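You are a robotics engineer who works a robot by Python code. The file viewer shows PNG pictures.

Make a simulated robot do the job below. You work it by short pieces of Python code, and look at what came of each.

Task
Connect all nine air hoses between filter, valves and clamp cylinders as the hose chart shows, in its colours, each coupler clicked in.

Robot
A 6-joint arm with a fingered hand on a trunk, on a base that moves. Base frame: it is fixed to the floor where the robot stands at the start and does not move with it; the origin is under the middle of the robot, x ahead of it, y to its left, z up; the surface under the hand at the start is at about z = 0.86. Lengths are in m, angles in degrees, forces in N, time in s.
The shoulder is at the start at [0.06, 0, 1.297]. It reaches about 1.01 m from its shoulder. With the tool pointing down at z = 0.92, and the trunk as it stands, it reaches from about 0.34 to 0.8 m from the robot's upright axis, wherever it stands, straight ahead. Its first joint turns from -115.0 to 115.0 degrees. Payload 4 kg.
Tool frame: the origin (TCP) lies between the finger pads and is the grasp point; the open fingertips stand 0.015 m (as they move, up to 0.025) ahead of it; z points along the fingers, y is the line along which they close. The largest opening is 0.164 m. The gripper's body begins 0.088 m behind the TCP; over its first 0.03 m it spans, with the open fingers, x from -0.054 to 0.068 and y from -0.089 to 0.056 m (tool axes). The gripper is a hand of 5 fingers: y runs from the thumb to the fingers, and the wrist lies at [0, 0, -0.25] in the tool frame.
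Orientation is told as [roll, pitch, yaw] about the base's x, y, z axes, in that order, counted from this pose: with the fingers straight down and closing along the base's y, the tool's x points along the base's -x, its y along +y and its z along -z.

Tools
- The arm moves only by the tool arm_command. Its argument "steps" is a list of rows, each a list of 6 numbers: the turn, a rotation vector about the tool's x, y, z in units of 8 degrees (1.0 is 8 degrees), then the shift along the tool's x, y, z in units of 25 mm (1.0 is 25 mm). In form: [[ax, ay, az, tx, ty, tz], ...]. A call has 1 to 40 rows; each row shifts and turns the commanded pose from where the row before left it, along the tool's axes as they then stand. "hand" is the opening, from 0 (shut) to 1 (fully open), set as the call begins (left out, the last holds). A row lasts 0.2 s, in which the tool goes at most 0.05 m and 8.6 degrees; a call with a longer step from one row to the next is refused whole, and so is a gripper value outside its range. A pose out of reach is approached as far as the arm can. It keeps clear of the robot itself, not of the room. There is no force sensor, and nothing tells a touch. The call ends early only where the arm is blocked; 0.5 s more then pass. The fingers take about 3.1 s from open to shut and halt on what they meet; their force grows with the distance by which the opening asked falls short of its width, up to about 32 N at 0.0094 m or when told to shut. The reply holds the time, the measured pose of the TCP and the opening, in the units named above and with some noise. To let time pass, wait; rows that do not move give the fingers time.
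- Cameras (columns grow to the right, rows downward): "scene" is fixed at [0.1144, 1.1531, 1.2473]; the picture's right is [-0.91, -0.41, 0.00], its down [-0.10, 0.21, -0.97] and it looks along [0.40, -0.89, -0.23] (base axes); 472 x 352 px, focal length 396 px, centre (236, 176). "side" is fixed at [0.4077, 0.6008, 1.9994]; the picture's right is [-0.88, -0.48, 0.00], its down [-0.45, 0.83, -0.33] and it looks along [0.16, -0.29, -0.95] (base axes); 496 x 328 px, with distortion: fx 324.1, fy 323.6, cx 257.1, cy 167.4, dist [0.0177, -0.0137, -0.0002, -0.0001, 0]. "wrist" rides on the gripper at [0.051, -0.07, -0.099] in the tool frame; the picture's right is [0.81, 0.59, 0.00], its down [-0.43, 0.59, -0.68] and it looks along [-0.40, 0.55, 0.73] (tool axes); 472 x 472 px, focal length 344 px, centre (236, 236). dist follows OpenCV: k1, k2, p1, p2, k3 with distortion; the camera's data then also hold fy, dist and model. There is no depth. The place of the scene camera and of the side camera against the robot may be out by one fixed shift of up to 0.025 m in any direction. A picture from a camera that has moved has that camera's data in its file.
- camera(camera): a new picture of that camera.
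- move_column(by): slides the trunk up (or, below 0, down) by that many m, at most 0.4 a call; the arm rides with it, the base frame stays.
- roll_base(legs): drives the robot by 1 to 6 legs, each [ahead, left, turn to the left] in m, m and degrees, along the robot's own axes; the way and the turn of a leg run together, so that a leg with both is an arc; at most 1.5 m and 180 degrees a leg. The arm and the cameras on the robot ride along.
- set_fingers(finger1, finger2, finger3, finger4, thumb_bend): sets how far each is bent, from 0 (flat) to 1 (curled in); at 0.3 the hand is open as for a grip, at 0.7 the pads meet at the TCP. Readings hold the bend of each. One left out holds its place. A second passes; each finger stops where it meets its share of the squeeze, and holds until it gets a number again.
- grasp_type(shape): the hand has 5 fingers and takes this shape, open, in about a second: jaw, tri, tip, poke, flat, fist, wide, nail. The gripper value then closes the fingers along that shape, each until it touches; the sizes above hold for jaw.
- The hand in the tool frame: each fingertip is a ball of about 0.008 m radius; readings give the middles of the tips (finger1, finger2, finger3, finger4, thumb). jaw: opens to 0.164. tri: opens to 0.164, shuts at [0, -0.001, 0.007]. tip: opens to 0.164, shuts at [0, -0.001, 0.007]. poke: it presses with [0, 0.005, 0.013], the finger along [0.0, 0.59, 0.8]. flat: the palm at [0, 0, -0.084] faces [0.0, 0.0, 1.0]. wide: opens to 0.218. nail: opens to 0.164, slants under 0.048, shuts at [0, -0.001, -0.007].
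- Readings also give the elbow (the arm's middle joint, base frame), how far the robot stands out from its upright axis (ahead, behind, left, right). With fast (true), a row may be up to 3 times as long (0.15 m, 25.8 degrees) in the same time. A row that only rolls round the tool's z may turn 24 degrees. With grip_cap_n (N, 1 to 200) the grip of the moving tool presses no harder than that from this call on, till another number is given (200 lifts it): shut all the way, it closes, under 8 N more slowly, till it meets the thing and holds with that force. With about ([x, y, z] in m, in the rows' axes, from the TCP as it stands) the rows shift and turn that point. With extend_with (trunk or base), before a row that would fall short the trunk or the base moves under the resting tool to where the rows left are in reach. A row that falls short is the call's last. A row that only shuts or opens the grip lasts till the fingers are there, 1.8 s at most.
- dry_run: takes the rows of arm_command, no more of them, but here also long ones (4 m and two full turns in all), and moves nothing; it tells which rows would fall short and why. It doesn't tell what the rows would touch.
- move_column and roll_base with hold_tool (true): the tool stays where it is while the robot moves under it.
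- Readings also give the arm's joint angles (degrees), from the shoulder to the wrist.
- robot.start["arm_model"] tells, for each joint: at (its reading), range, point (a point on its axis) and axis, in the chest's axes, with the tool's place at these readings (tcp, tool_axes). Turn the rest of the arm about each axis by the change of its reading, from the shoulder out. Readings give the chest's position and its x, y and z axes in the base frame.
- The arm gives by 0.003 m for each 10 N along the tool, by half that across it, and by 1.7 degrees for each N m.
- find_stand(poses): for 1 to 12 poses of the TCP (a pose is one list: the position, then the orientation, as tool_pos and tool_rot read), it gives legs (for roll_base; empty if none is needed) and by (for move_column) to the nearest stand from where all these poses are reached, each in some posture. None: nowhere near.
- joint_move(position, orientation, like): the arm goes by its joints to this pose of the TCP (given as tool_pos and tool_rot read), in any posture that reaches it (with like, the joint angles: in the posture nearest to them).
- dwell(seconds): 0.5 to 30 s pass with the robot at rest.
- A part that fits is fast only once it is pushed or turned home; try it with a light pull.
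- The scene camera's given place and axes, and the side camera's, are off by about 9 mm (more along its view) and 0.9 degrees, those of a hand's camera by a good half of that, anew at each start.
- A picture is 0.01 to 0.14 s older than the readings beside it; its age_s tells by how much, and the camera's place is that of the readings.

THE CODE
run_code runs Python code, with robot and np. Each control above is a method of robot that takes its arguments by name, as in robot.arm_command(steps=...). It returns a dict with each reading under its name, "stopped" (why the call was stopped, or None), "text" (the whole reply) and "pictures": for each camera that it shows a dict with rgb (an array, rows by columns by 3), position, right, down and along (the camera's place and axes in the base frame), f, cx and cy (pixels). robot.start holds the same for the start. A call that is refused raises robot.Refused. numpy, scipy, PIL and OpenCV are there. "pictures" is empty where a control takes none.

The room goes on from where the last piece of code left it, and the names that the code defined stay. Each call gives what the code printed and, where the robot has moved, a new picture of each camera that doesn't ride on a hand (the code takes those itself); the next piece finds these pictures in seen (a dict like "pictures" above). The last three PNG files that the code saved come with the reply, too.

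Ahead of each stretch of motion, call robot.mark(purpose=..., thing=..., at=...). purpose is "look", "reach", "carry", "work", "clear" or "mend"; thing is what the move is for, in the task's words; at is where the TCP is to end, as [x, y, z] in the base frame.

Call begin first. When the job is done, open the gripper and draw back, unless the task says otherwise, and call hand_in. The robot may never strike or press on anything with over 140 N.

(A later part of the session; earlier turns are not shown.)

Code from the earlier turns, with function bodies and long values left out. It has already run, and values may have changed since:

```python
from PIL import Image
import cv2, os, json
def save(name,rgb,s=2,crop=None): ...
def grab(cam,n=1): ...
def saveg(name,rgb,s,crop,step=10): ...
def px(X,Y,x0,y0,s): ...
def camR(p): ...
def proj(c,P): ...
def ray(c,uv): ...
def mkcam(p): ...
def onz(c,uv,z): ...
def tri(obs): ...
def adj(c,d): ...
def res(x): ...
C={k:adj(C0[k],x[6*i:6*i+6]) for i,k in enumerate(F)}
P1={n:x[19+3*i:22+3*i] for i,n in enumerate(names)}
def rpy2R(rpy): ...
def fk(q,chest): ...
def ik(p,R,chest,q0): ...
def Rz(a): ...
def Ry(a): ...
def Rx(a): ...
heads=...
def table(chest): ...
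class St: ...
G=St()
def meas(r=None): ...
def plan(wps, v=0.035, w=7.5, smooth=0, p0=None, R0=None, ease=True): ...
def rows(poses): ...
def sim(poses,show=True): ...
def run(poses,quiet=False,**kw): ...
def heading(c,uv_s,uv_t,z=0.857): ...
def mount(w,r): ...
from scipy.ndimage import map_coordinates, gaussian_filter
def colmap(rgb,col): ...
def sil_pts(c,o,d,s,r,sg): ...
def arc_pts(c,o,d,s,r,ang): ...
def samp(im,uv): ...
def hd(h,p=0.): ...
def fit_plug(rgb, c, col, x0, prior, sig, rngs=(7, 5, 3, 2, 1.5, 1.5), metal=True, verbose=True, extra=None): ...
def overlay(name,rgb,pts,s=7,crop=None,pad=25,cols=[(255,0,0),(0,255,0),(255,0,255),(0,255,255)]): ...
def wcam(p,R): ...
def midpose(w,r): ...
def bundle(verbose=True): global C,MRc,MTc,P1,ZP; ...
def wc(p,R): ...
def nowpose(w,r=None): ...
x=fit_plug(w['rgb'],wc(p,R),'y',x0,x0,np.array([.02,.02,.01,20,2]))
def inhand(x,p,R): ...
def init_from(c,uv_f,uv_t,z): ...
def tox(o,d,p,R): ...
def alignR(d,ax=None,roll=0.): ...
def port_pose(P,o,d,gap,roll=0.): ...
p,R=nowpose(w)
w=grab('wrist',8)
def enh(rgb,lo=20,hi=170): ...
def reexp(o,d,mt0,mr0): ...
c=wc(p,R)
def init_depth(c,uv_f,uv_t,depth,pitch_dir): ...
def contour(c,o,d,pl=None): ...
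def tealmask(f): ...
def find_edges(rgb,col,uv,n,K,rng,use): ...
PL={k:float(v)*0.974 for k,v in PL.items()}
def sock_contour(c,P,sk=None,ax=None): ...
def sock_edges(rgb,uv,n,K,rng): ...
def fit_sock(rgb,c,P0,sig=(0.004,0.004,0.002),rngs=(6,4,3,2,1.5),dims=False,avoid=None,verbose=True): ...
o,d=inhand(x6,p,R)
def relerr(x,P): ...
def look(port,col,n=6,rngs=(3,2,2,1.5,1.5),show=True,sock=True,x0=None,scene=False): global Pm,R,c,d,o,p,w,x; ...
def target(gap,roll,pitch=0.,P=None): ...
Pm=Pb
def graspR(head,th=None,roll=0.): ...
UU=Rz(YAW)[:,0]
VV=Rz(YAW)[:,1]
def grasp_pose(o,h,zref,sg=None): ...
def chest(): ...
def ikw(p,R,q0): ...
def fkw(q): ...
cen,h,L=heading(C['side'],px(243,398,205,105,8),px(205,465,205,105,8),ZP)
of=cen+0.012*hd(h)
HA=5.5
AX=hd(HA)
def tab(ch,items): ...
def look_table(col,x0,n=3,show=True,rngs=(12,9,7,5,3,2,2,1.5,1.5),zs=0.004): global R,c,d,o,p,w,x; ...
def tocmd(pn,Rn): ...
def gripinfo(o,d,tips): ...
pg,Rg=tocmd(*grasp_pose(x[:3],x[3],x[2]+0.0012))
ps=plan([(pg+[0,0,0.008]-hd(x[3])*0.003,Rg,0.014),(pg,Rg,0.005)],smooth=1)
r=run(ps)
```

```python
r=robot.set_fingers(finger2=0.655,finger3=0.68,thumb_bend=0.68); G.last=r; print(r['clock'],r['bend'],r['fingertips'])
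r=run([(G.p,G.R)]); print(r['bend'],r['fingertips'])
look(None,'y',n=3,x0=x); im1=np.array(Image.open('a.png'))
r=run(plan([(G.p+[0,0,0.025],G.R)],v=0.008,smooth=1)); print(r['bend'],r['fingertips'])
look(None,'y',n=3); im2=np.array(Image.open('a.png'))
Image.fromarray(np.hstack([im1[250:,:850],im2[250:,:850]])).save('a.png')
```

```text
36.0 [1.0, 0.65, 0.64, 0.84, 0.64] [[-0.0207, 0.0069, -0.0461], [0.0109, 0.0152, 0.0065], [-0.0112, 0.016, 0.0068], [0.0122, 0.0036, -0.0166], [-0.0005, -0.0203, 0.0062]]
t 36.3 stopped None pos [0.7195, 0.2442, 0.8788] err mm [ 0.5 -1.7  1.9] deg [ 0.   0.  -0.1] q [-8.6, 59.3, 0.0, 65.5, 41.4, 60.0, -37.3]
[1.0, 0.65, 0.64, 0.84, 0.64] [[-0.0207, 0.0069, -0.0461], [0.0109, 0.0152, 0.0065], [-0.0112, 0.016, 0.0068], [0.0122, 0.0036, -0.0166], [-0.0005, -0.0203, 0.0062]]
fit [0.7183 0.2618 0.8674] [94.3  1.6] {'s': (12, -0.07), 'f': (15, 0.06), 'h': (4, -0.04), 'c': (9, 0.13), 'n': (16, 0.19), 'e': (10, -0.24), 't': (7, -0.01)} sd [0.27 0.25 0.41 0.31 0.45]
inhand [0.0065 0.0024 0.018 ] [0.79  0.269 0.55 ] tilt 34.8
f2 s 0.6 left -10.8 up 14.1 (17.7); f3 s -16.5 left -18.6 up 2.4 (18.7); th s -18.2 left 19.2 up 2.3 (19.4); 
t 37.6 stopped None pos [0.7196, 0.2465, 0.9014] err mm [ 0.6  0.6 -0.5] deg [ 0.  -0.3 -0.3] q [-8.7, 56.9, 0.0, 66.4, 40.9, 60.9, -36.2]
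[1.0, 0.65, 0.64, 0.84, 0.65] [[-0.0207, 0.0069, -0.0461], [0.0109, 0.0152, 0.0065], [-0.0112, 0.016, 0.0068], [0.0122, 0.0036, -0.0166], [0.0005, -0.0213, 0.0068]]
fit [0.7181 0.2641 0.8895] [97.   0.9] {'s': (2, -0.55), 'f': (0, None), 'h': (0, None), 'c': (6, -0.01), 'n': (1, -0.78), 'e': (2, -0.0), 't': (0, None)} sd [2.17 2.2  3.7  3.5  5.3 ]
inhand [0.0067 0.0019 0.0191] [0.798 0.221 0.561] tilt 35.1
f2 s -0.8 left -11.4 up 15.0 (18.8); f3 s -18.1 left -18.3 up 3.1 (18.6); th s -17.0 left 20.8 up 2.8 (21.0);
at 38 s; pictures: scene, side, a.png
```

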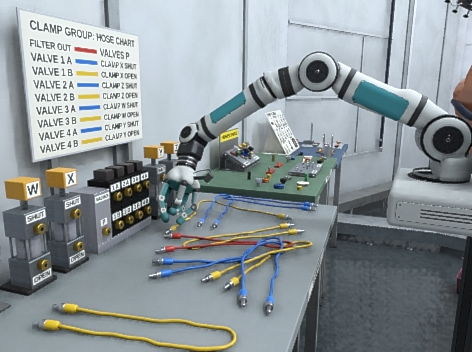

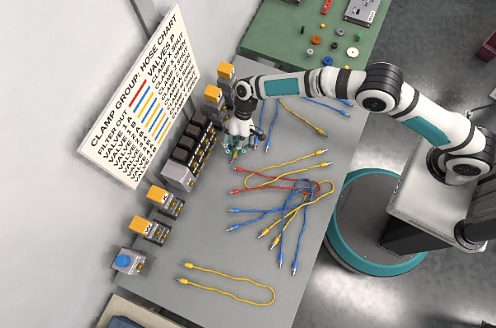

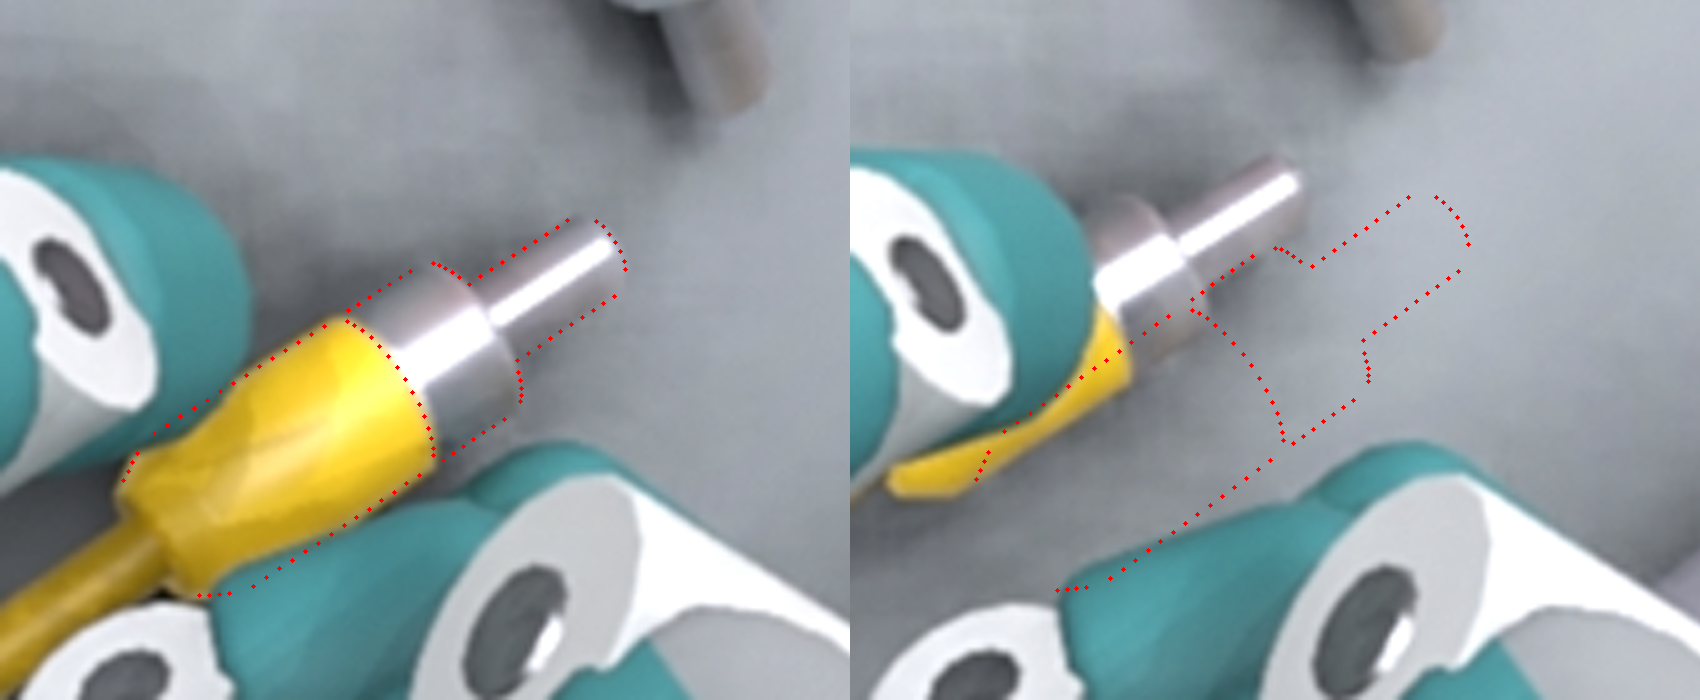

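```python
ps=plan([(pg+[0,0,0.001]+hd(94.5)*0.001,Rg)],v=0.007,smooth=1); r=run(ps,grip_cap_n=200); print(r['bend'],r['fingertips'])
r=robot.set_fingers(finger2=0.66,finger3=0.685,thumb_bend=0.685); G.last=r; print(r['clock'],r['bend'],r['fingertips'])
r=run([(G.p,G.R)]); print(r['bend'],r['fingertips'])
look(None,'y',n=3,x0=np.array([0.7183,0.2618,0.8674,94.3,1.6]),rngs=(7,5,3,2,1.5,1.5))
```

```text
t 39.1 stopped None pos [0.7196, 0.247, 0.8799] err mm [0.7 0.1 2. ] deg [ 0.1 -0.1 -0.1] q [-8.7, 59.2, 0.0, 65.6, 41.5, 59.9, -37.2]
[1.0, 0.65, 0.64, 0.84, 0.65] [[-0.0207, 0.0069, -0.0461], [0.0109, 0.0152, 0.0065], [-0.0112, 0.016, 0.0068], [0.0122, 0.0036, -0.0166], [-0.0007, -0.0189, 0.0075]]
40.3 [1.0, 0.67, 0.7, 0.84, 0.7] [[-0.0207, 0.0069, -0.0461], [0.0079, 0.0125, 0.0055], [-0.0075, 0.005, 0.0069], [0.0122, 0.0036, -0.0166], [0.0001, -0.021, 0.0081]]
t 41.0 stopped None pos [0.7194, 0.2464, 0.8785] err mm [ 0.5 -0.5  0.6] deg [ 0.2 -0.3 -0.3] q [-8.7, 59.1, 0.0, 65.9, 41.7, 59.6, -37.6]
[1.0, 0.65, 0.63, 0.84, 0.7] [[-0.0207, 0.0069, -0.0461], [0.0089, 0.0156, 0.0073], [-0.0053, 0.0167, 0.0112], [0.0122, 0.0036, -0.0166], [-0.0001, -0.0049, 0.003]]
fit [0.7189 0.2636 0.8684] [117.2   2.5] {'s': (1, 0.16), 'f': (12, 0.02), 'h': (0, None), 'c': (5, -0.35), 'n': (5, -0.06), 'e': (7, -0.2), 't': (6, -0.09)} sd [0.72 0.73 1.07 1.06 1.22]
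inhand [0.0068 0.0035 0.0181] [ 0.861 -0.121  0.494] tilt 29.9
f2 s -5.0 left -9.7 up 12.2 (15.6); f3 s -15.5 left -11.3 up 1.8 (11.5); th s -12.4 left 11.4 up 7.8 (13.8);
at 41 s; pictures: scene, side, a.png
```

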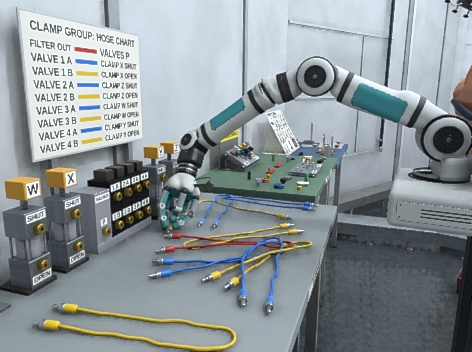

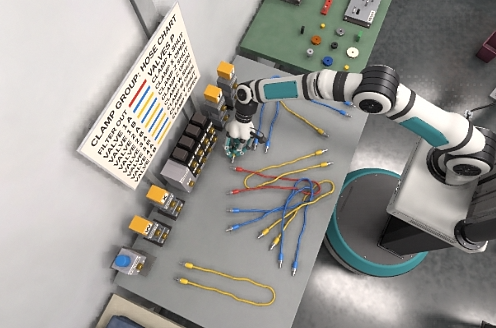

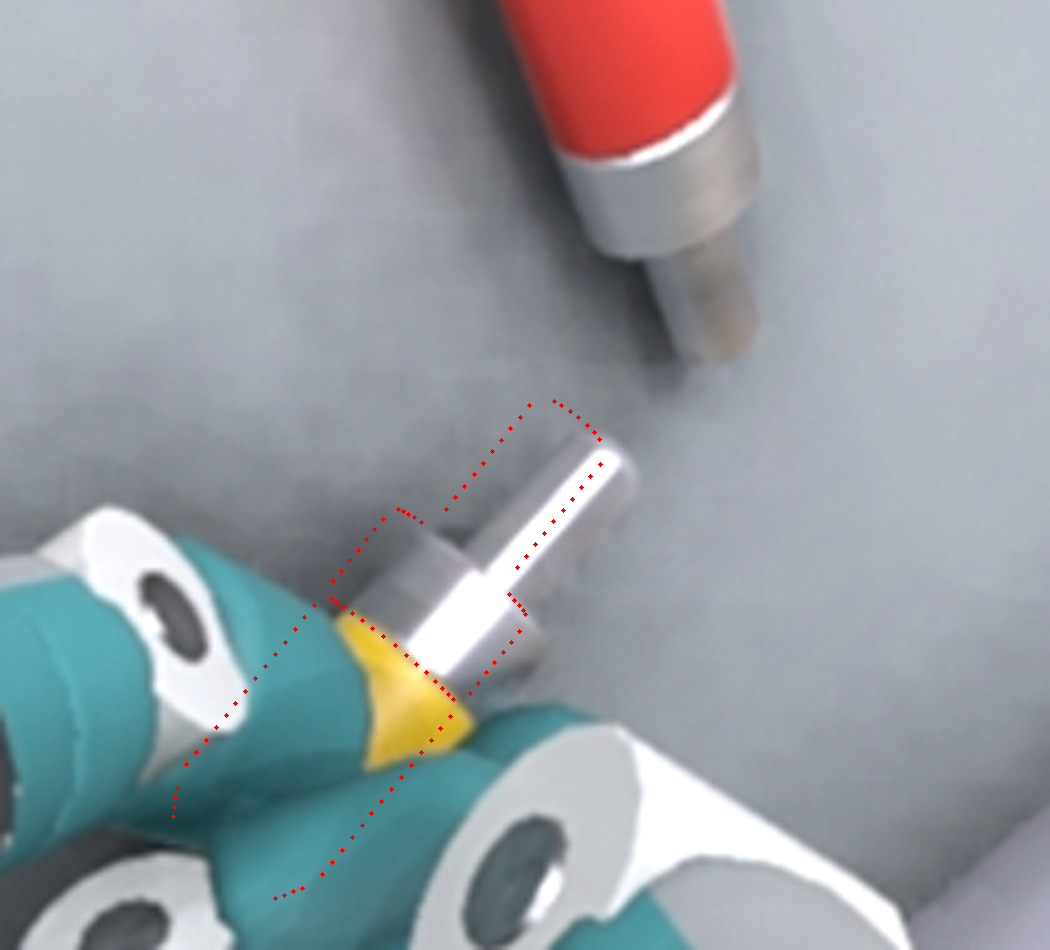

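```python
r=robot.set_fingers(finger2=0.648,finger3=0.625,thumb_bend=0.62); G.last=r; print(r['clock'],r['bend'],r['fingertips'])
r=run([(G.p+[0,0,0.002],G.R),(G.p+[0,0,0.003],G.R)],grip_cap_n=8); print(r['bend'],r['fingertips'])
def blob_init(w,c,col,near,z,maxd=60):
    # thickest blob of the colour near a pixel -> sleeve centre and axis (undirected)
    f=w['rgb'].astype(np.float32); m=((colmap(w['rgb'],col)>30)&~(tealmask(f)&(col!='y'))).astype(np.uint8)
    dt=cv2.distanceTransform(m,cv2.DIST_L2,5); yy,xx=np.mgrid[:m.shape[0],:m.shape[1]]
    dt2=dt*(np.hypot(xx-near[0],yy-near[1])<maxd); j,i=np.unravel_index(np.argmax(dt2),dt.shape)
    return np.array([i+.5,j+.5]),dt[j,i]
def search_plug(w,c,col,x0,dxy=0.012,dh=25,z=None,fixed=None):
    # coarse search on colour: sleeve inside coloured, ring around and collar not
    f=w['rgb'].astype(np.float32); tl=tealmask(f); m=gaussian_filter(((colmap(w['rgb'],col)>22)&~(tl&(col!='y'))).astype(np.float32),1.0); tl=gaussian_filter(tl.astype(np.float32),1.0)
    s_in,l_in=[a.ravel() for a in np.meshgrid(np.linspace(-0.020,-0.002,7),np.linspace(-0.006,0.006,5))]
    s_o=np.r_[np.linspace(-0.022,0.004,10),np.linspace(-0.022,0.004,10),np.full(5,0.003),np.full(5,0.006),-0.027,-0.027,-0.03,-0.03]; l_o=np.r_[np.full(10,0.0092),np.full(10,-0.0092),np.linspace(-.006,.006,5),np.linspace(-.006,.006,5),.0065,-.0065,.0065,-.0065]
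    s_h=np.linspace(-0.045,-0.026,8)
    g=np.arange(-dxy,dxy+1e-9,0.001); X,Y=[a.ravel() for a in np.meshgrid(g,g)]; O=x0[:3]+np.stack([X,Y,0*X],1); best=(-1e9,None)
    for h in x0[3]+np.arange(-dh,dh+.1,2.5):
        dd=hd(h,x0[4]); v=c['t']-x0[:3]; e=np.cross(dd,v); e/=np.linalg.norm(e)
        def S(im,s,l): return samp(im,proj(c,(O[:,None]+s[None,:,None]*dd+l[None,:,None]*e).reshape(-1,3))).reshape(len(O),-1)
        sc_=(S(m,s_in,l_in)+0.35*S(tl,s_in,l_in)).sum(1)-1.0*S(m,s_o,l_o).sum(1)+0.7*S(m,s_h,0*s_h).sum(1)-0.0002*((X*1e3)**2+(Y*1e3)**2)
        i=np.argmax(sc_)
        if sc_[i]>best[0]: best=(sc_[i],np.array([*O[i],h,x0[4]]))
    return best[1]
def look_table(col,x0,n=3,show=True,rngs=(4,3,2,2,1.5,1.5),zs=0.003,dxy=0.012,dh=25):
    global w,p,R,c,x,o,d
    w=grab('wrist',n); p,R=nowpose(w); c=wc(p,R); print('off',((p-G.p)*1e3).round(1),end=' ')
    x1=search_plug(w,c,col,x0,dxy,dh)
    x=fit_plug(w['rgb'],c,col,x1,np.r_[x1[:2],x0[2],x1[3],x0[4]],np.array([.005,.005,zs,10,3]),rngs=rngs)
    o,d=inhand(x,p,R)
    if show: overlay('a.png',w['rgb'],[contour(c,x[:3],hd(*x[3:]))[0]],s=4,crop=(110,30,380,270))
look_table('y',np.array([0.7183,0.2618,0.868,105,0])); gripinfo(o,d,G.last['fingertips'])
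```

```text
42.3 [1.0, 0.64, 0.6, 0.84, 0.61] [[-0.0207, 0.0069, -0.0461], [0.012, 0.0157, 0.0074], [-0.0107, 0.0251, 0.0091], [0.0122, 0.0036, -0.0166], [-0.0003, -0.0223, 0.0052]]
t 43.4 stopped None pos [0.7194, 0.2477, 0.8797] err mm [ 0.5  0.8 -1.2] deg [-0.  -0.2 -0.3] q [-8.7, 58.9, 0.0, 65.9, 41.5, 59.7, -37.3]
[1.0, 0.64, 0.63, 0.84, 0.63] [[-0.0207, 0.0069, -0.0461], [0.012, 0.0157, 0.0074], [-0.0102, 0.0169, 0.0085], [0.0122, 0.0036, -0.0166], [-0.0003, -0.0238, 0.0072]]
off [-0.1  1.6 -0.7] fit [0.7207 0.2656 0.8668] [95.   3.5] {'s': (18, -0.06), 'f': (15, 0.14), 'h': (5, -0.15), 'c': (13, 0.81), 'n': (13, -0.01), 'e': (9, -0.27), 't': (6, 0.16)} sd [0.26 0.24 0.41 0.33 0.5 ]
a.png crop (110, 30, 380, 270) s 4
f2 s 1.8 left -8.0 up 16.6 (18.4); f3 s -15.3 left -15.9 up 4.8 (16.6); th s -18.6 left 25.8 up 4.2 (26.2);
at 43 s; pictures: scene, side, a.png
```

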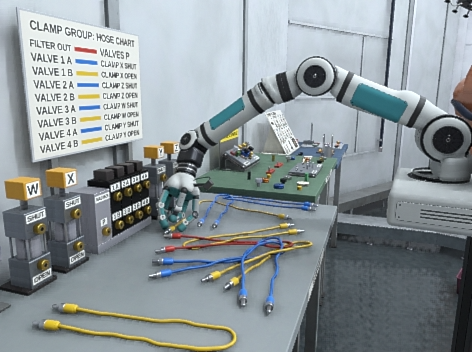

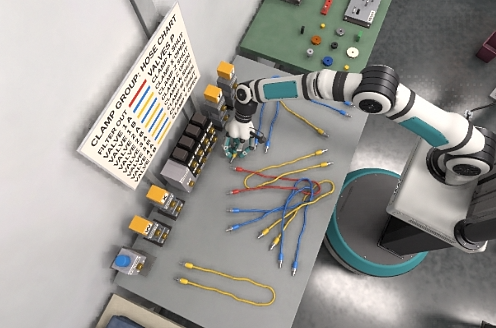

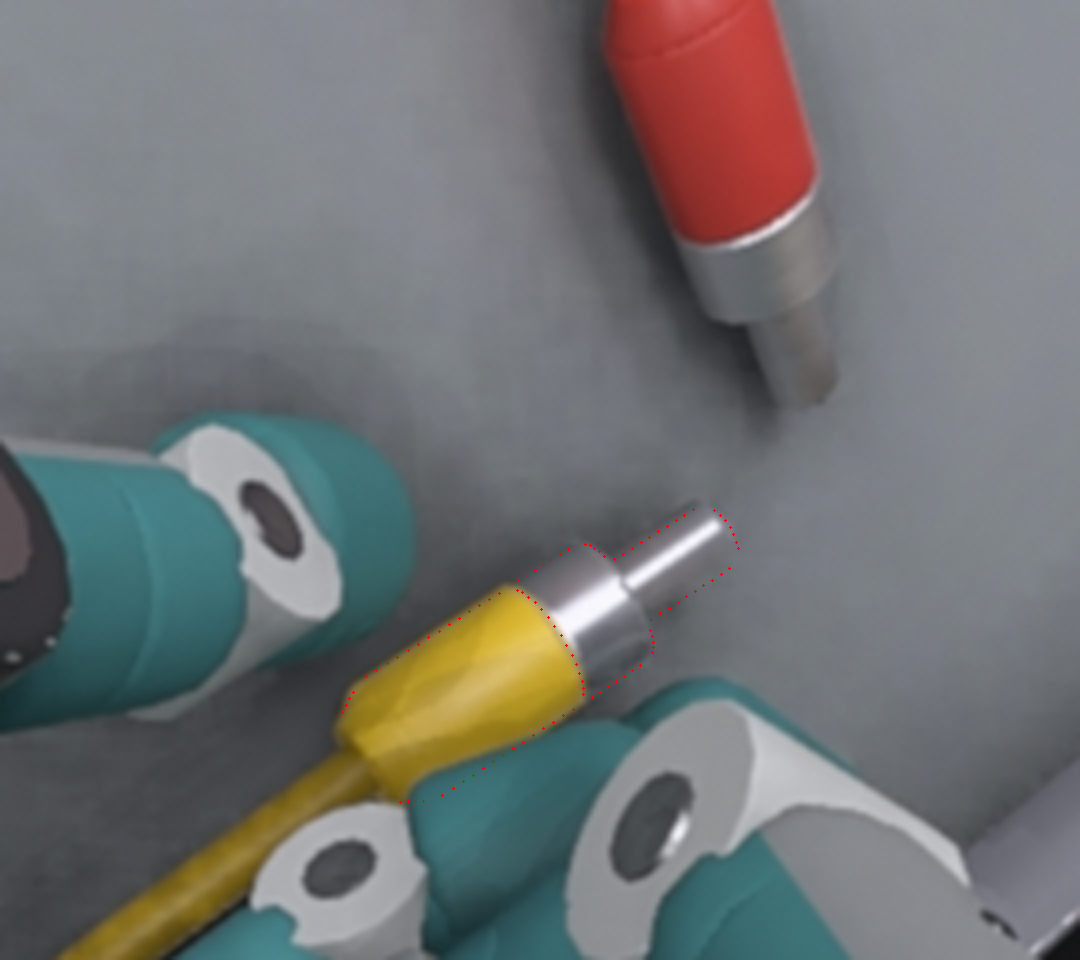

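```python
lf=np.cross([0,0,1.],hd(95))
r=run([(G.p-0.0015*lf+[0,0,-0.0006],G.R),(G.p-0.003*lf+[0,0,-0.0012]+0.001*hd(95),G.R)],grip_cap_n=8); print(r['bend'],r['fingertips'])
r=robot.set_fingers(finger3=0.69,thumb_bend=0.69); G.last=r; print(r['clock'],r['bend'],r['fingertips'])
def tipsline(r): t=np.array(r['fingertips'])*1e3; print('t',r['clock'],'bend',r['bend'],'f2',t[1].round(1),'f3',t[2].round(1),'th',t[4].round(1),'f3-th %.1f'%np.linalg.norm(t[2]-t[4]))
for i in range(2):
    r=robot.dwell(seconds=0.5); G.last=r; tipsline(r)
look_table('y',x,dxy=0.008); gripinfo(o,d,G.last['fingertips'])
```

```text
t 44.3 stopped None pos [0.7224, 0.2496, 0.8799] err mm [0.6 1.4 0.2] deg [-0.1 -0.  -0.1] q [-8.8, 59.6, 0.0, 64.8, 41.3, 60.2, -36.8]
[1.0, 0.64, 0.63, 0.84, 0.63] [[-0.0207, 0.0069, -0.0461], [0.012, 0.0157, 0.0074], [-0.0102, 0.0169, 0.0085], [0.0122, 0.0036, -0.0166], [0.0004, -0.0226, 0.0056]]
45.6 [1.0, 0.64, 0.65, 0.84, 0.7] [[-0.0207, 0.0069, -0.0461], [0.012, 0.0157, 0.0074], [-0.01, 0.0131, 0.0079], [0.0122, 0.0036, -0.0166], [0.0001, -0.0147, 0.0084]]
t 46.1 bend [1.0, 0.64, 0.65, 0.84, 0.7] f2 [12.  15.7  7.4] f3 [-10.   13.1   7.9] th [  0.1 -14.7   8.4] f3-th 29.6
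t 46.6 bend [1.0, 0.64, 0.65, 0.84, 0.7] f2 [12.  15.7  7.4] f3 [-10.   13.1   7.9] th [  0.1 -14.7   8.4] f3-th 29.6
off [ 0.7  1.9 -0.2] fit [0.722  0.2695 0.8698] [93.6  5.4] {'s': (2, 0.03), 'f': (0, None), 'h': (0, None), 'c': (9, -0.17), 'n': (7, -0.11), 'e': (5, -0.14), 't': (0, None)} sd [0.79 0.82 1.21 1.83 2.83]
a.png crop (110, 30, 380, 270) s 4
f2 s -0.3 left -10.1 up 13.0 (16.5); f3 s -18.9 left -14.8 up 1.8 (14.9); th s -18.4 left 14.8 up 1.9 (14.9);
at 47 s; pictures: scene, side, a.png
```

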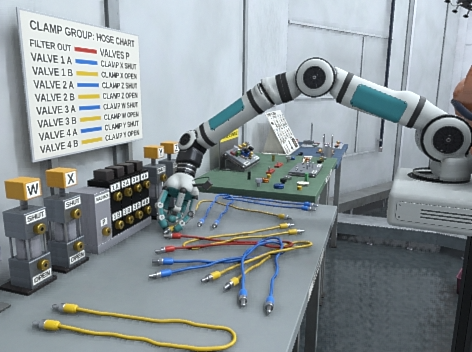

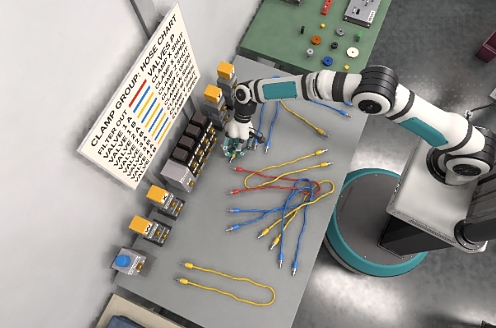

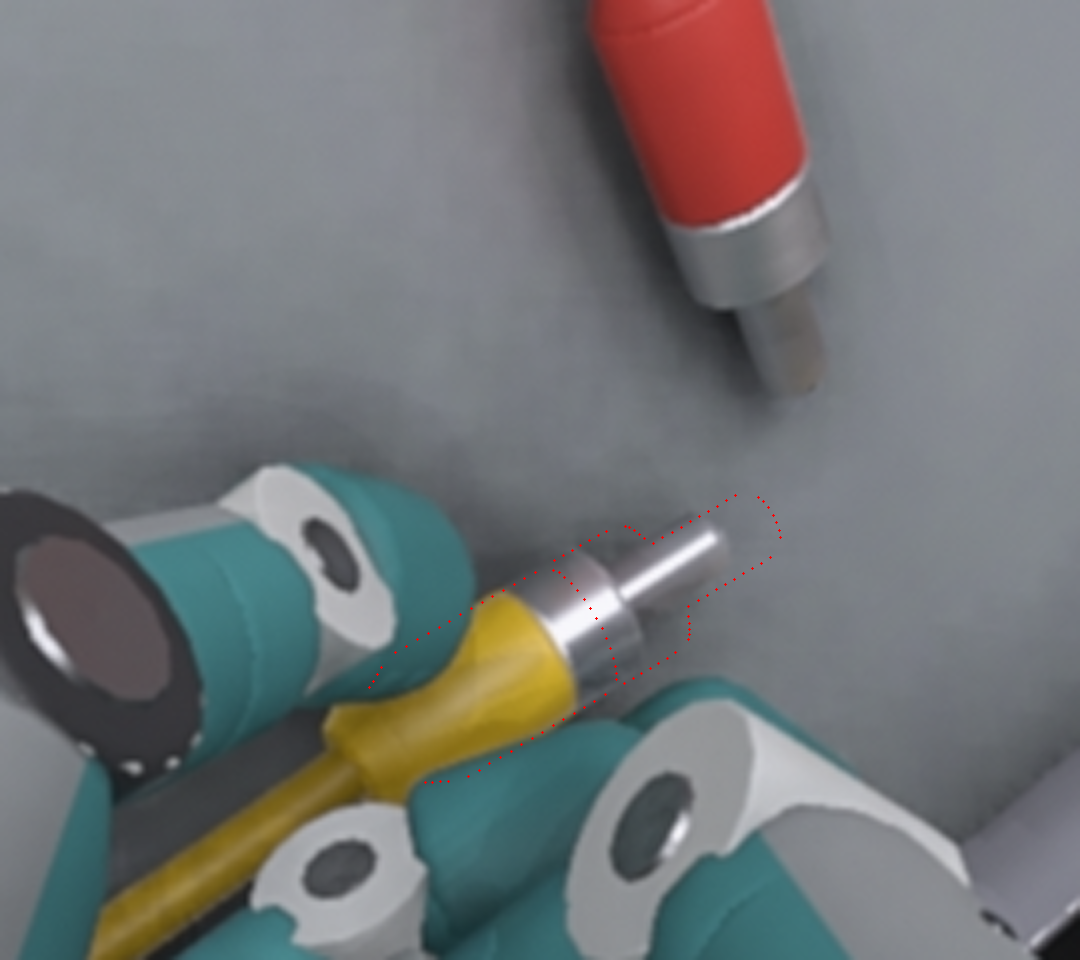

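```python
def search_plug(w,c,col,x0,dxy=0.012,dh=25):
    f=w['rgb'].astype(np.float32); tl=tealmask(f); m=gaussian_filter(((colmap(w['rgb'],col)>22)&~(tl&(col!='y'))).astype(np.float32),0.8); tl=gaussian_filter(tl.astype(np.float32),0.8)
    s_in,l_in=[a.ravel() for a in np.meshgrid(np.r_[np.linspace(-0.020,-0.004,6),-0.001,-0.0015,-0.002],np.linspace(-0.006,0.006,5))]
    s_o=np.r_[np.linspace(-0.022,0.004,10),np.linspace(-0.022,0.004,10),np.full(5,0.0015),np.full(5,0.004),-0.026,-0.026,-0.029,-0.029]; l_o=np.r_[np.full(10,0.009),np.full(10,-0.009),np.linspace(-.006,.006,5),np.linspace(-.006,.006,5),.006,-.006,.006,-.006]
    s_h=np.linspace(-0.045,-0.026,8)
    g=np.arange(-dxy,dxy+1e-9,0.001); X,Y=[a.ravel() for a in np.meshgrid(g,g)]; O=x0[:3]+np.stack([X,Y,0*X],1); best=(-1e9,None)
    for h in x0[3]+np.arange(-dh,dh+.1,2.5):
        dd=hd(h,x0[4]); v=c['t']-x0[:3]; e=np.cross(dd,v); e/=np.linalg.norm(e); e1=np.cross(e,dd)
        def S(im,s,l,surf=True):
            hgt=np.sqrt(np.maximum(0,PL['rs']**2-l**2))*surf
            return samp(im,proj(c,(O[:,None]+s[None,:,None]*dd+l[None,:,None]*e+hgt[None,:,None]*e1).reshape(-1,3))).reshape(len(O),-1)
        sc_=(S(m,s_in,l_in)+0.75*S(tl,s_in,l_in)).sum(1)-1.0*S(m,s_o,l_o).sum(1)+0.5*S(m,s_h,0*s_h,False).sum(1)-0.0002*((X*1e3)**2+(Y*1e3)**2)
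        i=np.argmax(sc_)
        if sc_[i]>best[0]: best=(sc_[i],np.array([*O[i],h,x0[4]]))
    return best[1]
def look(port,col,n=5,rngs=(3,2,2,1.5,1.5),show=True,x0=None,scene=False,dxy=0.004,dh=10,sock=True):
    global w,p,R,c,x,o,d,Pm
    w=grab('wrist',n); p,R=nowpose(w); c=wc(p,R)
    if x0 is None: x0=tox(o,d,p,R)
    x1=search_plug(w,c,col,x0,dxy,dh) if dxy else x0
    x=fit_plug(w['rgb'],c,col,x1,x0,np.array([.01,.01,.004,10,6]),rngs=rngs)
    o,d=inhand(x,p,R); print('inhand',(o*1e3).round(1),'tilt %.1f yaw %.1f'%(np.degrees(np.arctan2(d[2],d@UU)),np.degrees(np.arcsin(-d@VV)))); gripinfo(o,d,G.last['fingertips'])
    uv,_,K=contour(c,x[:3],hd(*x[3:])); pts=[uv]
    if port:
        if sock:
            P0_=sock_search(w['rgb'],c,P1[port],uv[K!='s']); Pm=fit_sock(w['rgb'],c,P0_,rngs=(3,2,2,1.5),avoid=uv[K!='s']); print('  vs map',((Pm-P1[port])*1e3).round(1))
        relerr(x,Pm); pts.append(sock_contour(c,Pm)[0])
    if show:
        hi=max(140,np.percentile(w['rgb'][80:240,180:360],97)); im=overlay(None,enh(w['rgb'],5,hi),pts,s=5,crop=(175,85,375,245))
        if scene and port:
            a=grab('scene',6); u=proj(C['scene'],Pm)[0].astype(int); axp=x[:3]+np.outer([PL['s_rear'],0,PL['s_tip']],hd(*x[3:]))
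            i2=overlay(None,a['rgb'],[proj(C['scene'],axp),proj(C['scene'],Pm)],s=16,crop=(max(0,u[0]-10),u[1]-25,max(0,u[0]-10)+45,u[1]+25))
            im=np.hstack([im,i2])
        Image.fromarray(im).save('a.png')
def sock_search(rgb,c,P0,avoid):
    f=rgb.astype(np.float32); cm=np.maximum(0,(f[...,0]+f[...,1])/2-f[...,2]); m=gaussian_filter((cm/(f.mean(2)+25)>0.25).astype(np.float32),0.8)
    uv,n,K=sock_contour(c,P0); hull=cv2.convexHull(avoid.astype(np.float32)); ok=np.array([cv2.pointPolygonTest(hull,(float(u[0]),float(u[1])),True)<-3 for u in uv])
    best=(-1e9,None)
    for dx in range(-12,13):
        for dy in range(-12,13):
            u=uv[ok]+[dx,dy]; s=(samp(m,u-1.5*n[ok])-samp(m,u+1.5*n[ok])).sum()
            if s>best[0]: best=(s,(dx,dy))
    return onz(c,proj(c,P0)[0]+best[1],P0[2])
def relerr(x,P):
    tip=x[:3]+PL['s_tip']*hd(*x[3:]); v=Rz(HA).T@(tip-P); print('tip-sock along,left,up mm',(v*1e3).round(1),'yaw %.1f pitch %.1f'%((x[3]-HA+180)%360-180,x[4])); return v
look(None,'y',x0=np.array([0.7215,0.2656,0.868,95,1]),dxy=0.008); im1=np.array(Image.open('a.png'))
r=run(plan([(G.p+[0,0,0.025],G.R)],v=0.008,smooth=1)); tipsline(r)
look(None,'y'); im2=np.array(Image.open('a.png'))
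Image.fromarray(np.hstack([im1[:,:800],im2[:,:800]])).save('a.png')
```

```text
fit [0.7247 0.2664 0.8652] [95.5  4.4] {'s': (6, -0.65), 'f': (15, 0.05), 'h': (5, 0.15), 'c': (12, 0.09), 'n': (14, -0.4), 'e': (10, -0.07), 't': (4, 0.02)} sd [0.32 0.28 0.46 0.41 0.53]
inhand [ 3.7  4.9 20.9] tilt 30.7 yaw 0.6
f2 s 2.8 left -7.7 up 17.3 (19.0); f3 s -15.7 left -11.9 up 5.8 (13.2); th s -14.3 left 17.7 up 5.9 (18.6); 
t 48.0 stopped None pos [0.7223, 0.2487, 0.9032] err mm [ 0.5  0.5 -1.5] deg [-0.1 -0.2 -0.2] q [-8.8, 57.1, 0.0, 65.6, 40.8, 61.3, -35.6]
t 48.0 bend [1.0, 0.64, 0.65, 0.84, 0.7] f2 [12.  15.7  7.4] f3 [-11.2  12.1   9. ] th [-0.6 -6.3  2.6] f3-th 22.2
fit [0.7234 0.2637 0.8884] [86.9  8.7] {'s': (0, None), 'f': (0, None), 'h': (0, None), 'c': (4, -0.01), 'n': (0, None), 'e': (4, 0.05), 't': (0, None)} sd [2.39 2.3  3.79 6.04 5.35]
inhand [ 2.2  3.5 20.2] tilt 26.3 yaw -7.9
f2 s 7.2 left -7.7 up 17.2 (18.9); f3 s -12.2 left -14.1 up 5.5 (15.2); th s -13.9 left 6.6 up 13.2 (14.8);
at 48 s; pictures: scene, side, a.png
```

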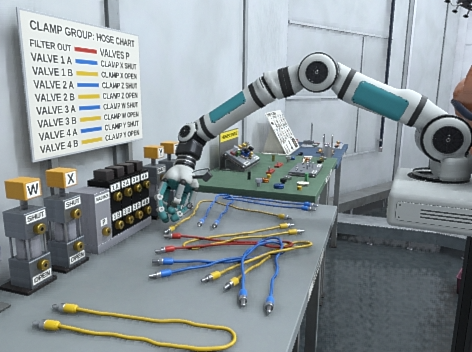

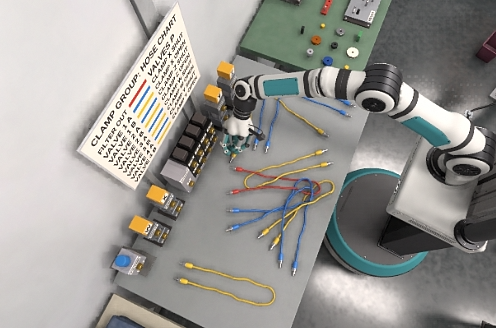

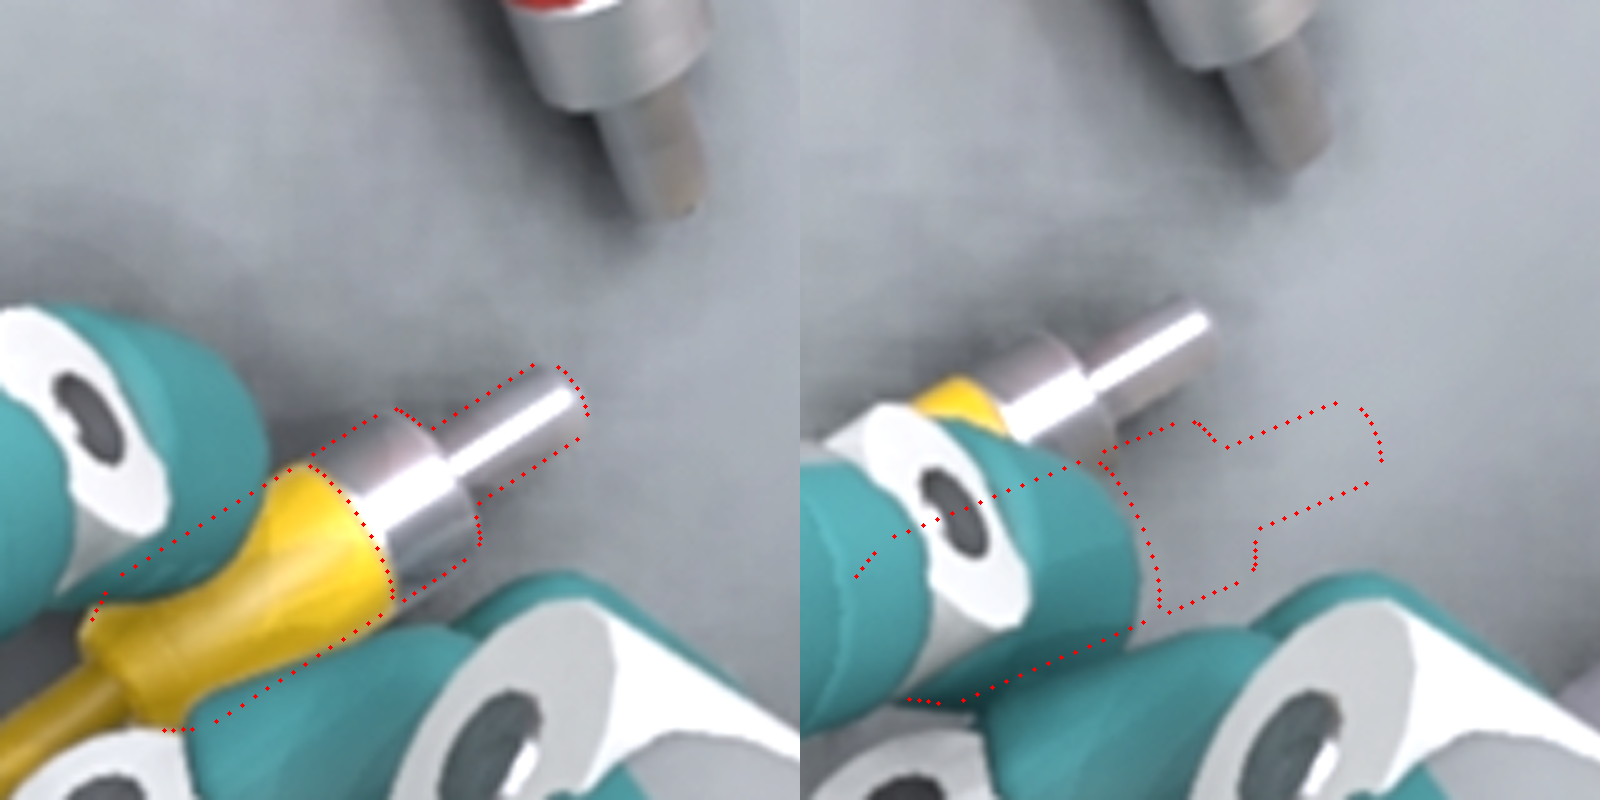

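```python
r=robot.set_fingers(finger3=0.63,thumb_bend=0.625); G.last=r; tipsline(r)
r=run(plan([(G.p+[0,0,-0.022],G.R)],v=0.008,smooth=1),grip_cap_n=4); tipsline(r)
look_table('y',np.array([0.7225,0.266,0.868,95,0]),zs=0.001); gripinfo(o,d,G.last['fingertips'])
```

```text
t 49.3 bend [1.0, 0.64, 0.62, 0.84, 0.64] f2 [12.  15.7  7.4] f3 [-14.1  18.5   7.7] th [  0.6 -20.2   6. ] f3-th 41.4
t 50.6 stopped None pos [0.7235, 0.249, 0.8828] err mm [1.7 0.8 0.1] deg [-0.  -0.2 -0.1] q [-8.9, 59.4, 0.0, 64.8, 41.3, 60.1, -36.8]
t 50.6 bend [1.0, 0.64, 0.63, 0.84, 0.62] f2 [12.  15.7  7.4] f3 [-12.6  19.    7. ] th [ -0.1 -23.3   6. ] f3-th 44.1
off [ 1.1  1.3 -0.6] fit [0.7219 0.2631 0.8686] [93.6  1.9] {'s': (23, -0.07), 'f': (15, 0.02), 'h': (8, -0.05), 'c': (11, 0.29), 'n': (14, -0.1), 'e': (10, -0.12), 't': (6, 0.29)} sd [0.18 0.16 0.27 0.33 0.46]
a.png crop (110, 30, 380, 270) s 4
f2 s 4.7 left -11.0 up 16.5 (19.8); f3 s -14.0 left -22.2 up 4.6 (22.7); th s -16.6 left 21.8 up 4.8 (22.4);
at 51 s; pictures: scene, side, a.png
```

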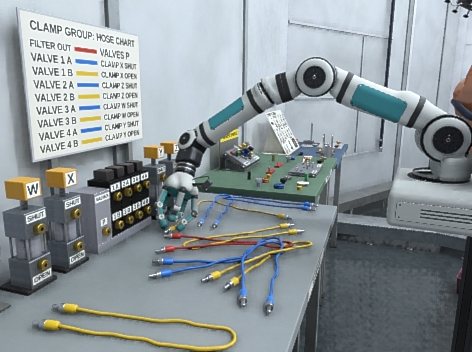

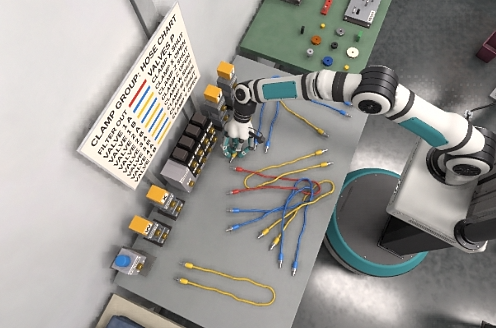

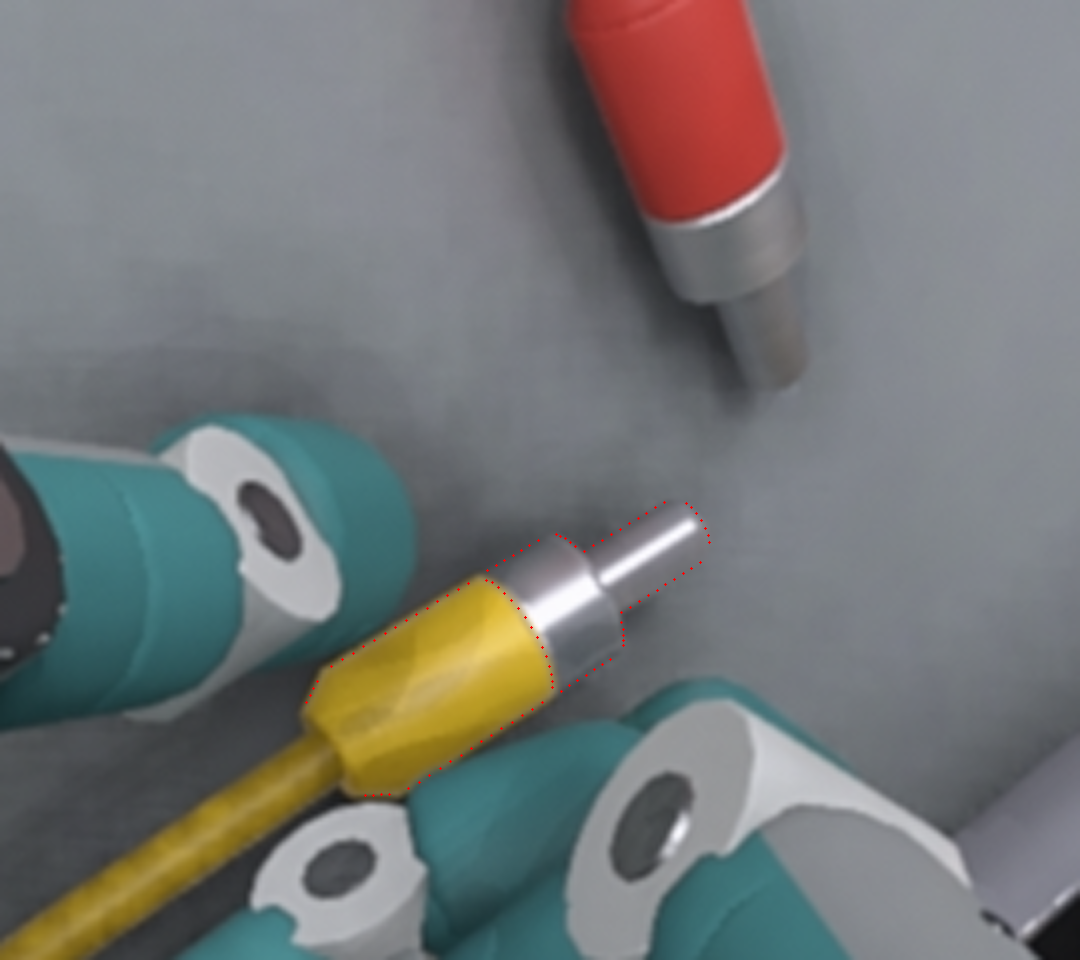

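```python
r=robot.set_fingers(finger3=0.69,thumb_bend=0.69); G.last=r; tipsline(r)
r=robot.dwell(seconds=0.5); G.last=r; tipsline(r)
look_table('y',x,zs=0.001,dxy=0.006); gripinfo(o,d,G.last['fingertips'])
```

```text
t 51.8 bend [1.0, 0.64, 0.65, 0.84, 0.68] f2 [12.  15.7  7.4] f3 [-11.3  14.1   7.1] th [  0.2 -21.2   9.1] f3-th 37.2
t 52.3 bend [1.0, 0.64, 0.65, 0.84, 0.69] f2 [12.  15.7  7.4] f3 [-10.4  13.9   7.3] th [  0.1 -19.1  10.7] f3-th 34.8
off [ 1.2  1.1 -0.3] fit [0.7217 0.2634 0.8688] [94.2  2.5] {'s': (12, 0.01), 'f': (15, -0.0), 'h': (4, -0.15), 'c': (13, 0.17), 'n': (17, -0.14), 'e': (10, 0.05), 't': (3, 0.01)} sd [0.27 0.24 0.39 0.41 0.48]
a.png crop (110, 30, 380, 270) s 4
f2 s 4.2 left -11.2 up 16.6 (20.0); f3 s -14.2 left -16.7 up 4.9 (17.4); th s -13.0 left 18.0 up 1.9 (18.1);
at 52 s; pictures: scene, side, a.png
```

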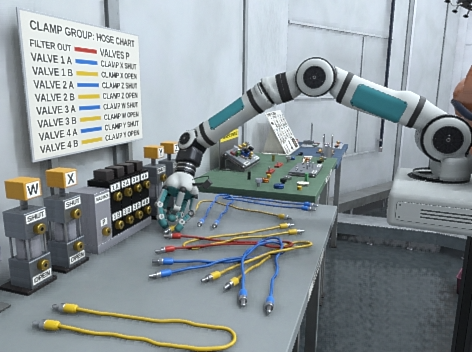

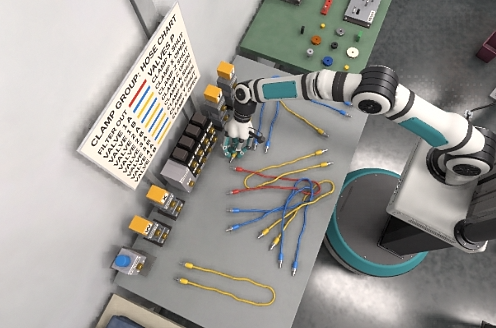

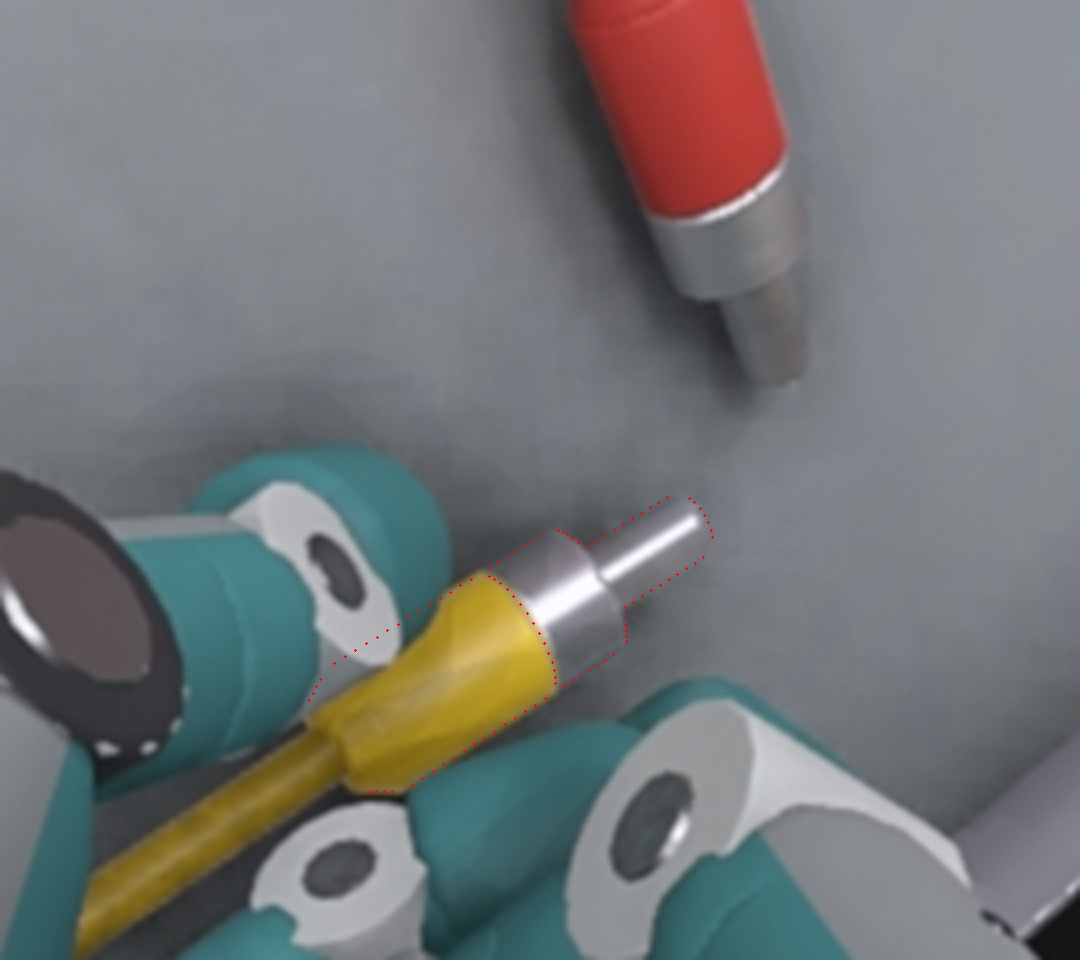

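```python
r=run([(G.p+[0,0,0.003],G.R),(G.p+[0,0,0.006],G.R)]); tipsline(r)
look(None,'y',dxy=0.008); print(r['text'])
```

```text
t 53.2 stopped None pos [0.7229, 0.2493, 0.8873] err mm [ 1.1  1.1 -1.4] deg [-0.  -0.1 -0.2] q [-8.8, 58.7, 0.0, 65.1, 41.1, 60.4, -36.5]
t 53.2 bend [1.0, 0.64, 0.67, 0.84, 0.7] f2 [12.  15.7  7.4] f3 [-7.5 11.8  6.9] th [ 0.  -9.4  6. ] f3-th 22.5
fit [0.7222 0.2635 0.869 ] [92.3  0.2] {'s': (3, -0.41), 'f': (5, -0.02), 'h': (4, 0.18), 'c': (11, -0.17), 'n': (13, -0.01), 'e': (8, 0.08), 't': (6, -0.08)} sd [0.49 0.39 0.69 0.61 0.68]
inhand [ 0.1  1.5 23.5] tilt 34.8 yaw -2.6
f2 s 4.2 left -9.6 up 22.2 (24.2); f3 s -12.2 left -12.7 up 11.3 (17.0); th s -13.3 left 9.8 up 12.4 (15.8); 
clock: 53.2
tool_pos: [0.7229, 0.2493, 0.8873]
tool_rot: [12.4, 32.9, -63.4]
gripper_width: 0.0433
shape: fingers
bend: [1.0, 0.64, 0.67, 0.84, 0.7]
fingertips: [[-0.0207, 0.0069, -0.0461], [0.012, 0.0157, 0.0074], [-0.0075, 0.0118, 0.0069], [0.0122, 0.0036, -0.0166], [0.0, -0.0094, 0.006]]
joint angles: [-8.8, 58.7, 0.0, 65.1, 41.1, 60.4, -36.5]
elbow: [0.3783, 0.0505, 1.2875]
joints allow a turn about the tool's z of: [200.0, -130.0]
trunk travel left (down, up): [-0.665, 0.325]
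robot x, y, heading: [-0.0002, 0.0016, -0.1]
stands out: [0.787, 0.308, 0.308, 0.308]
chest position: [0.004, 0.0015, 1.1374]
chest axes: [[1.0, 0.0, -0.0023], [0.0, 1.0, -0.0013], [0.0023, 0.0013, 1.0]]
at 54 s; pictures: scene, side, a.png
```

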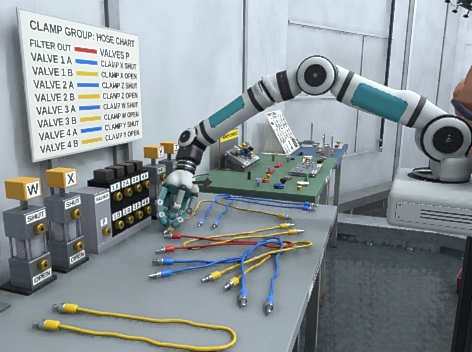

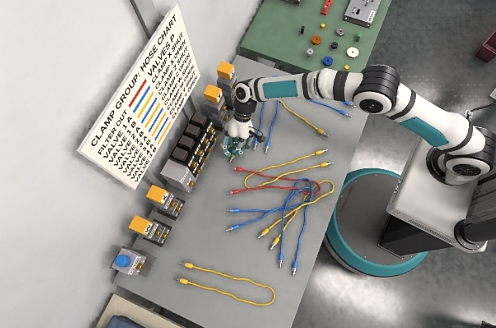

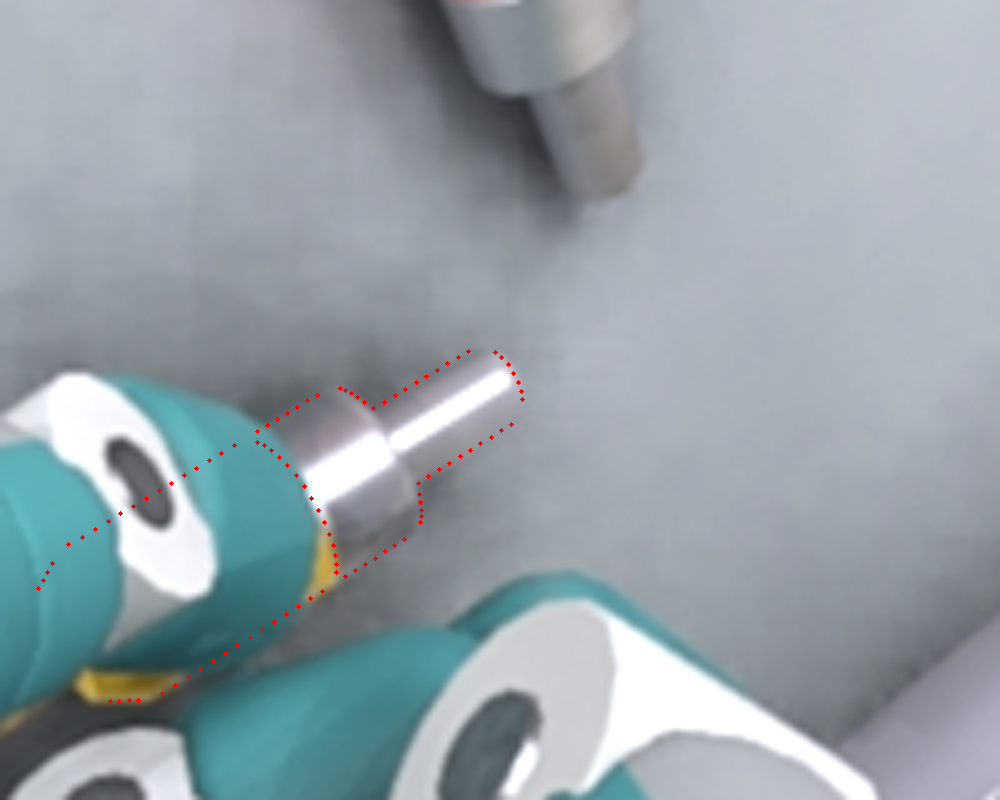

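```python
r=run([(G.p+[0,0,0.002],G.R)],grip_cap_n=200); tipsline(r)
r=robot.set_fingers(finger3=0.62,thumb_bend=0.66); G.last=r; tipsline(r)
r=robot.dwell(seconds=0.5); G.last=r; tipsline(r)
look_table('y',np.array([0.7222,0.2635,0.8688,93,0]),zs=0.001,dxy=0.005); gripinfo(o,d,G.last['fingertips'])
```

```text
t 54.1 stopped None pos [0.7234, 0.2491, 0.8881] err mm [ 1.6  0.9 -2.6] deg [-0.  -0.1 -0.1] q [-8.9, 58.5, 0.0, 65.2, 41.1, 60.5, -36.4]
t 54.1 bend [1.0, 0.64, 0.68, 0.84, 0.7] f2 [12.  15.7  7.4] f3 [-5.7  7.9  7.6] th [-0.8 -7.6  5. ] f3-th 16.5
t 55.4 bend [1.0, 0.64, 0.62, 0.84, 0.66] f2 [12.  15.7  7.4] f3 [-14.9  19.5   7.2] th [  0.1 -14.5   6. ] f3-th 37.2
t 55.9 bend [1.0, 0.64, 0.62, 0.84, 0.67] f2 [12.  15.7  7.4] f3 [-14.9  19.5   7.2] th [  0.2 -15.8   7.9] f3-th 38.4
off [ 0.7  1.8 -2.1] fit [0.7226 0.2634 0.8676] [92.7  1.2] {'s': (14, -0.01), 'f': (10, 0.08), 'h': (4, 0.33), 'c': (11, -0.15), 'n': (14, 0.1), 'e': (10, -0.11), 't': (7, 0.29)} sd [0.38 0.32 0.56 0.47 0.57]
a.png crop (110, 30, 380, 270) s 4
f2 s 5.1 left -9.9 up 24.1 (26.1); f3 s -14.8 left -22.6 up 10.7 (25.0); th s -13.0 left 15.8 up 12.0 (19.8);
at 56 s; pictures: scene, side, a.png
```

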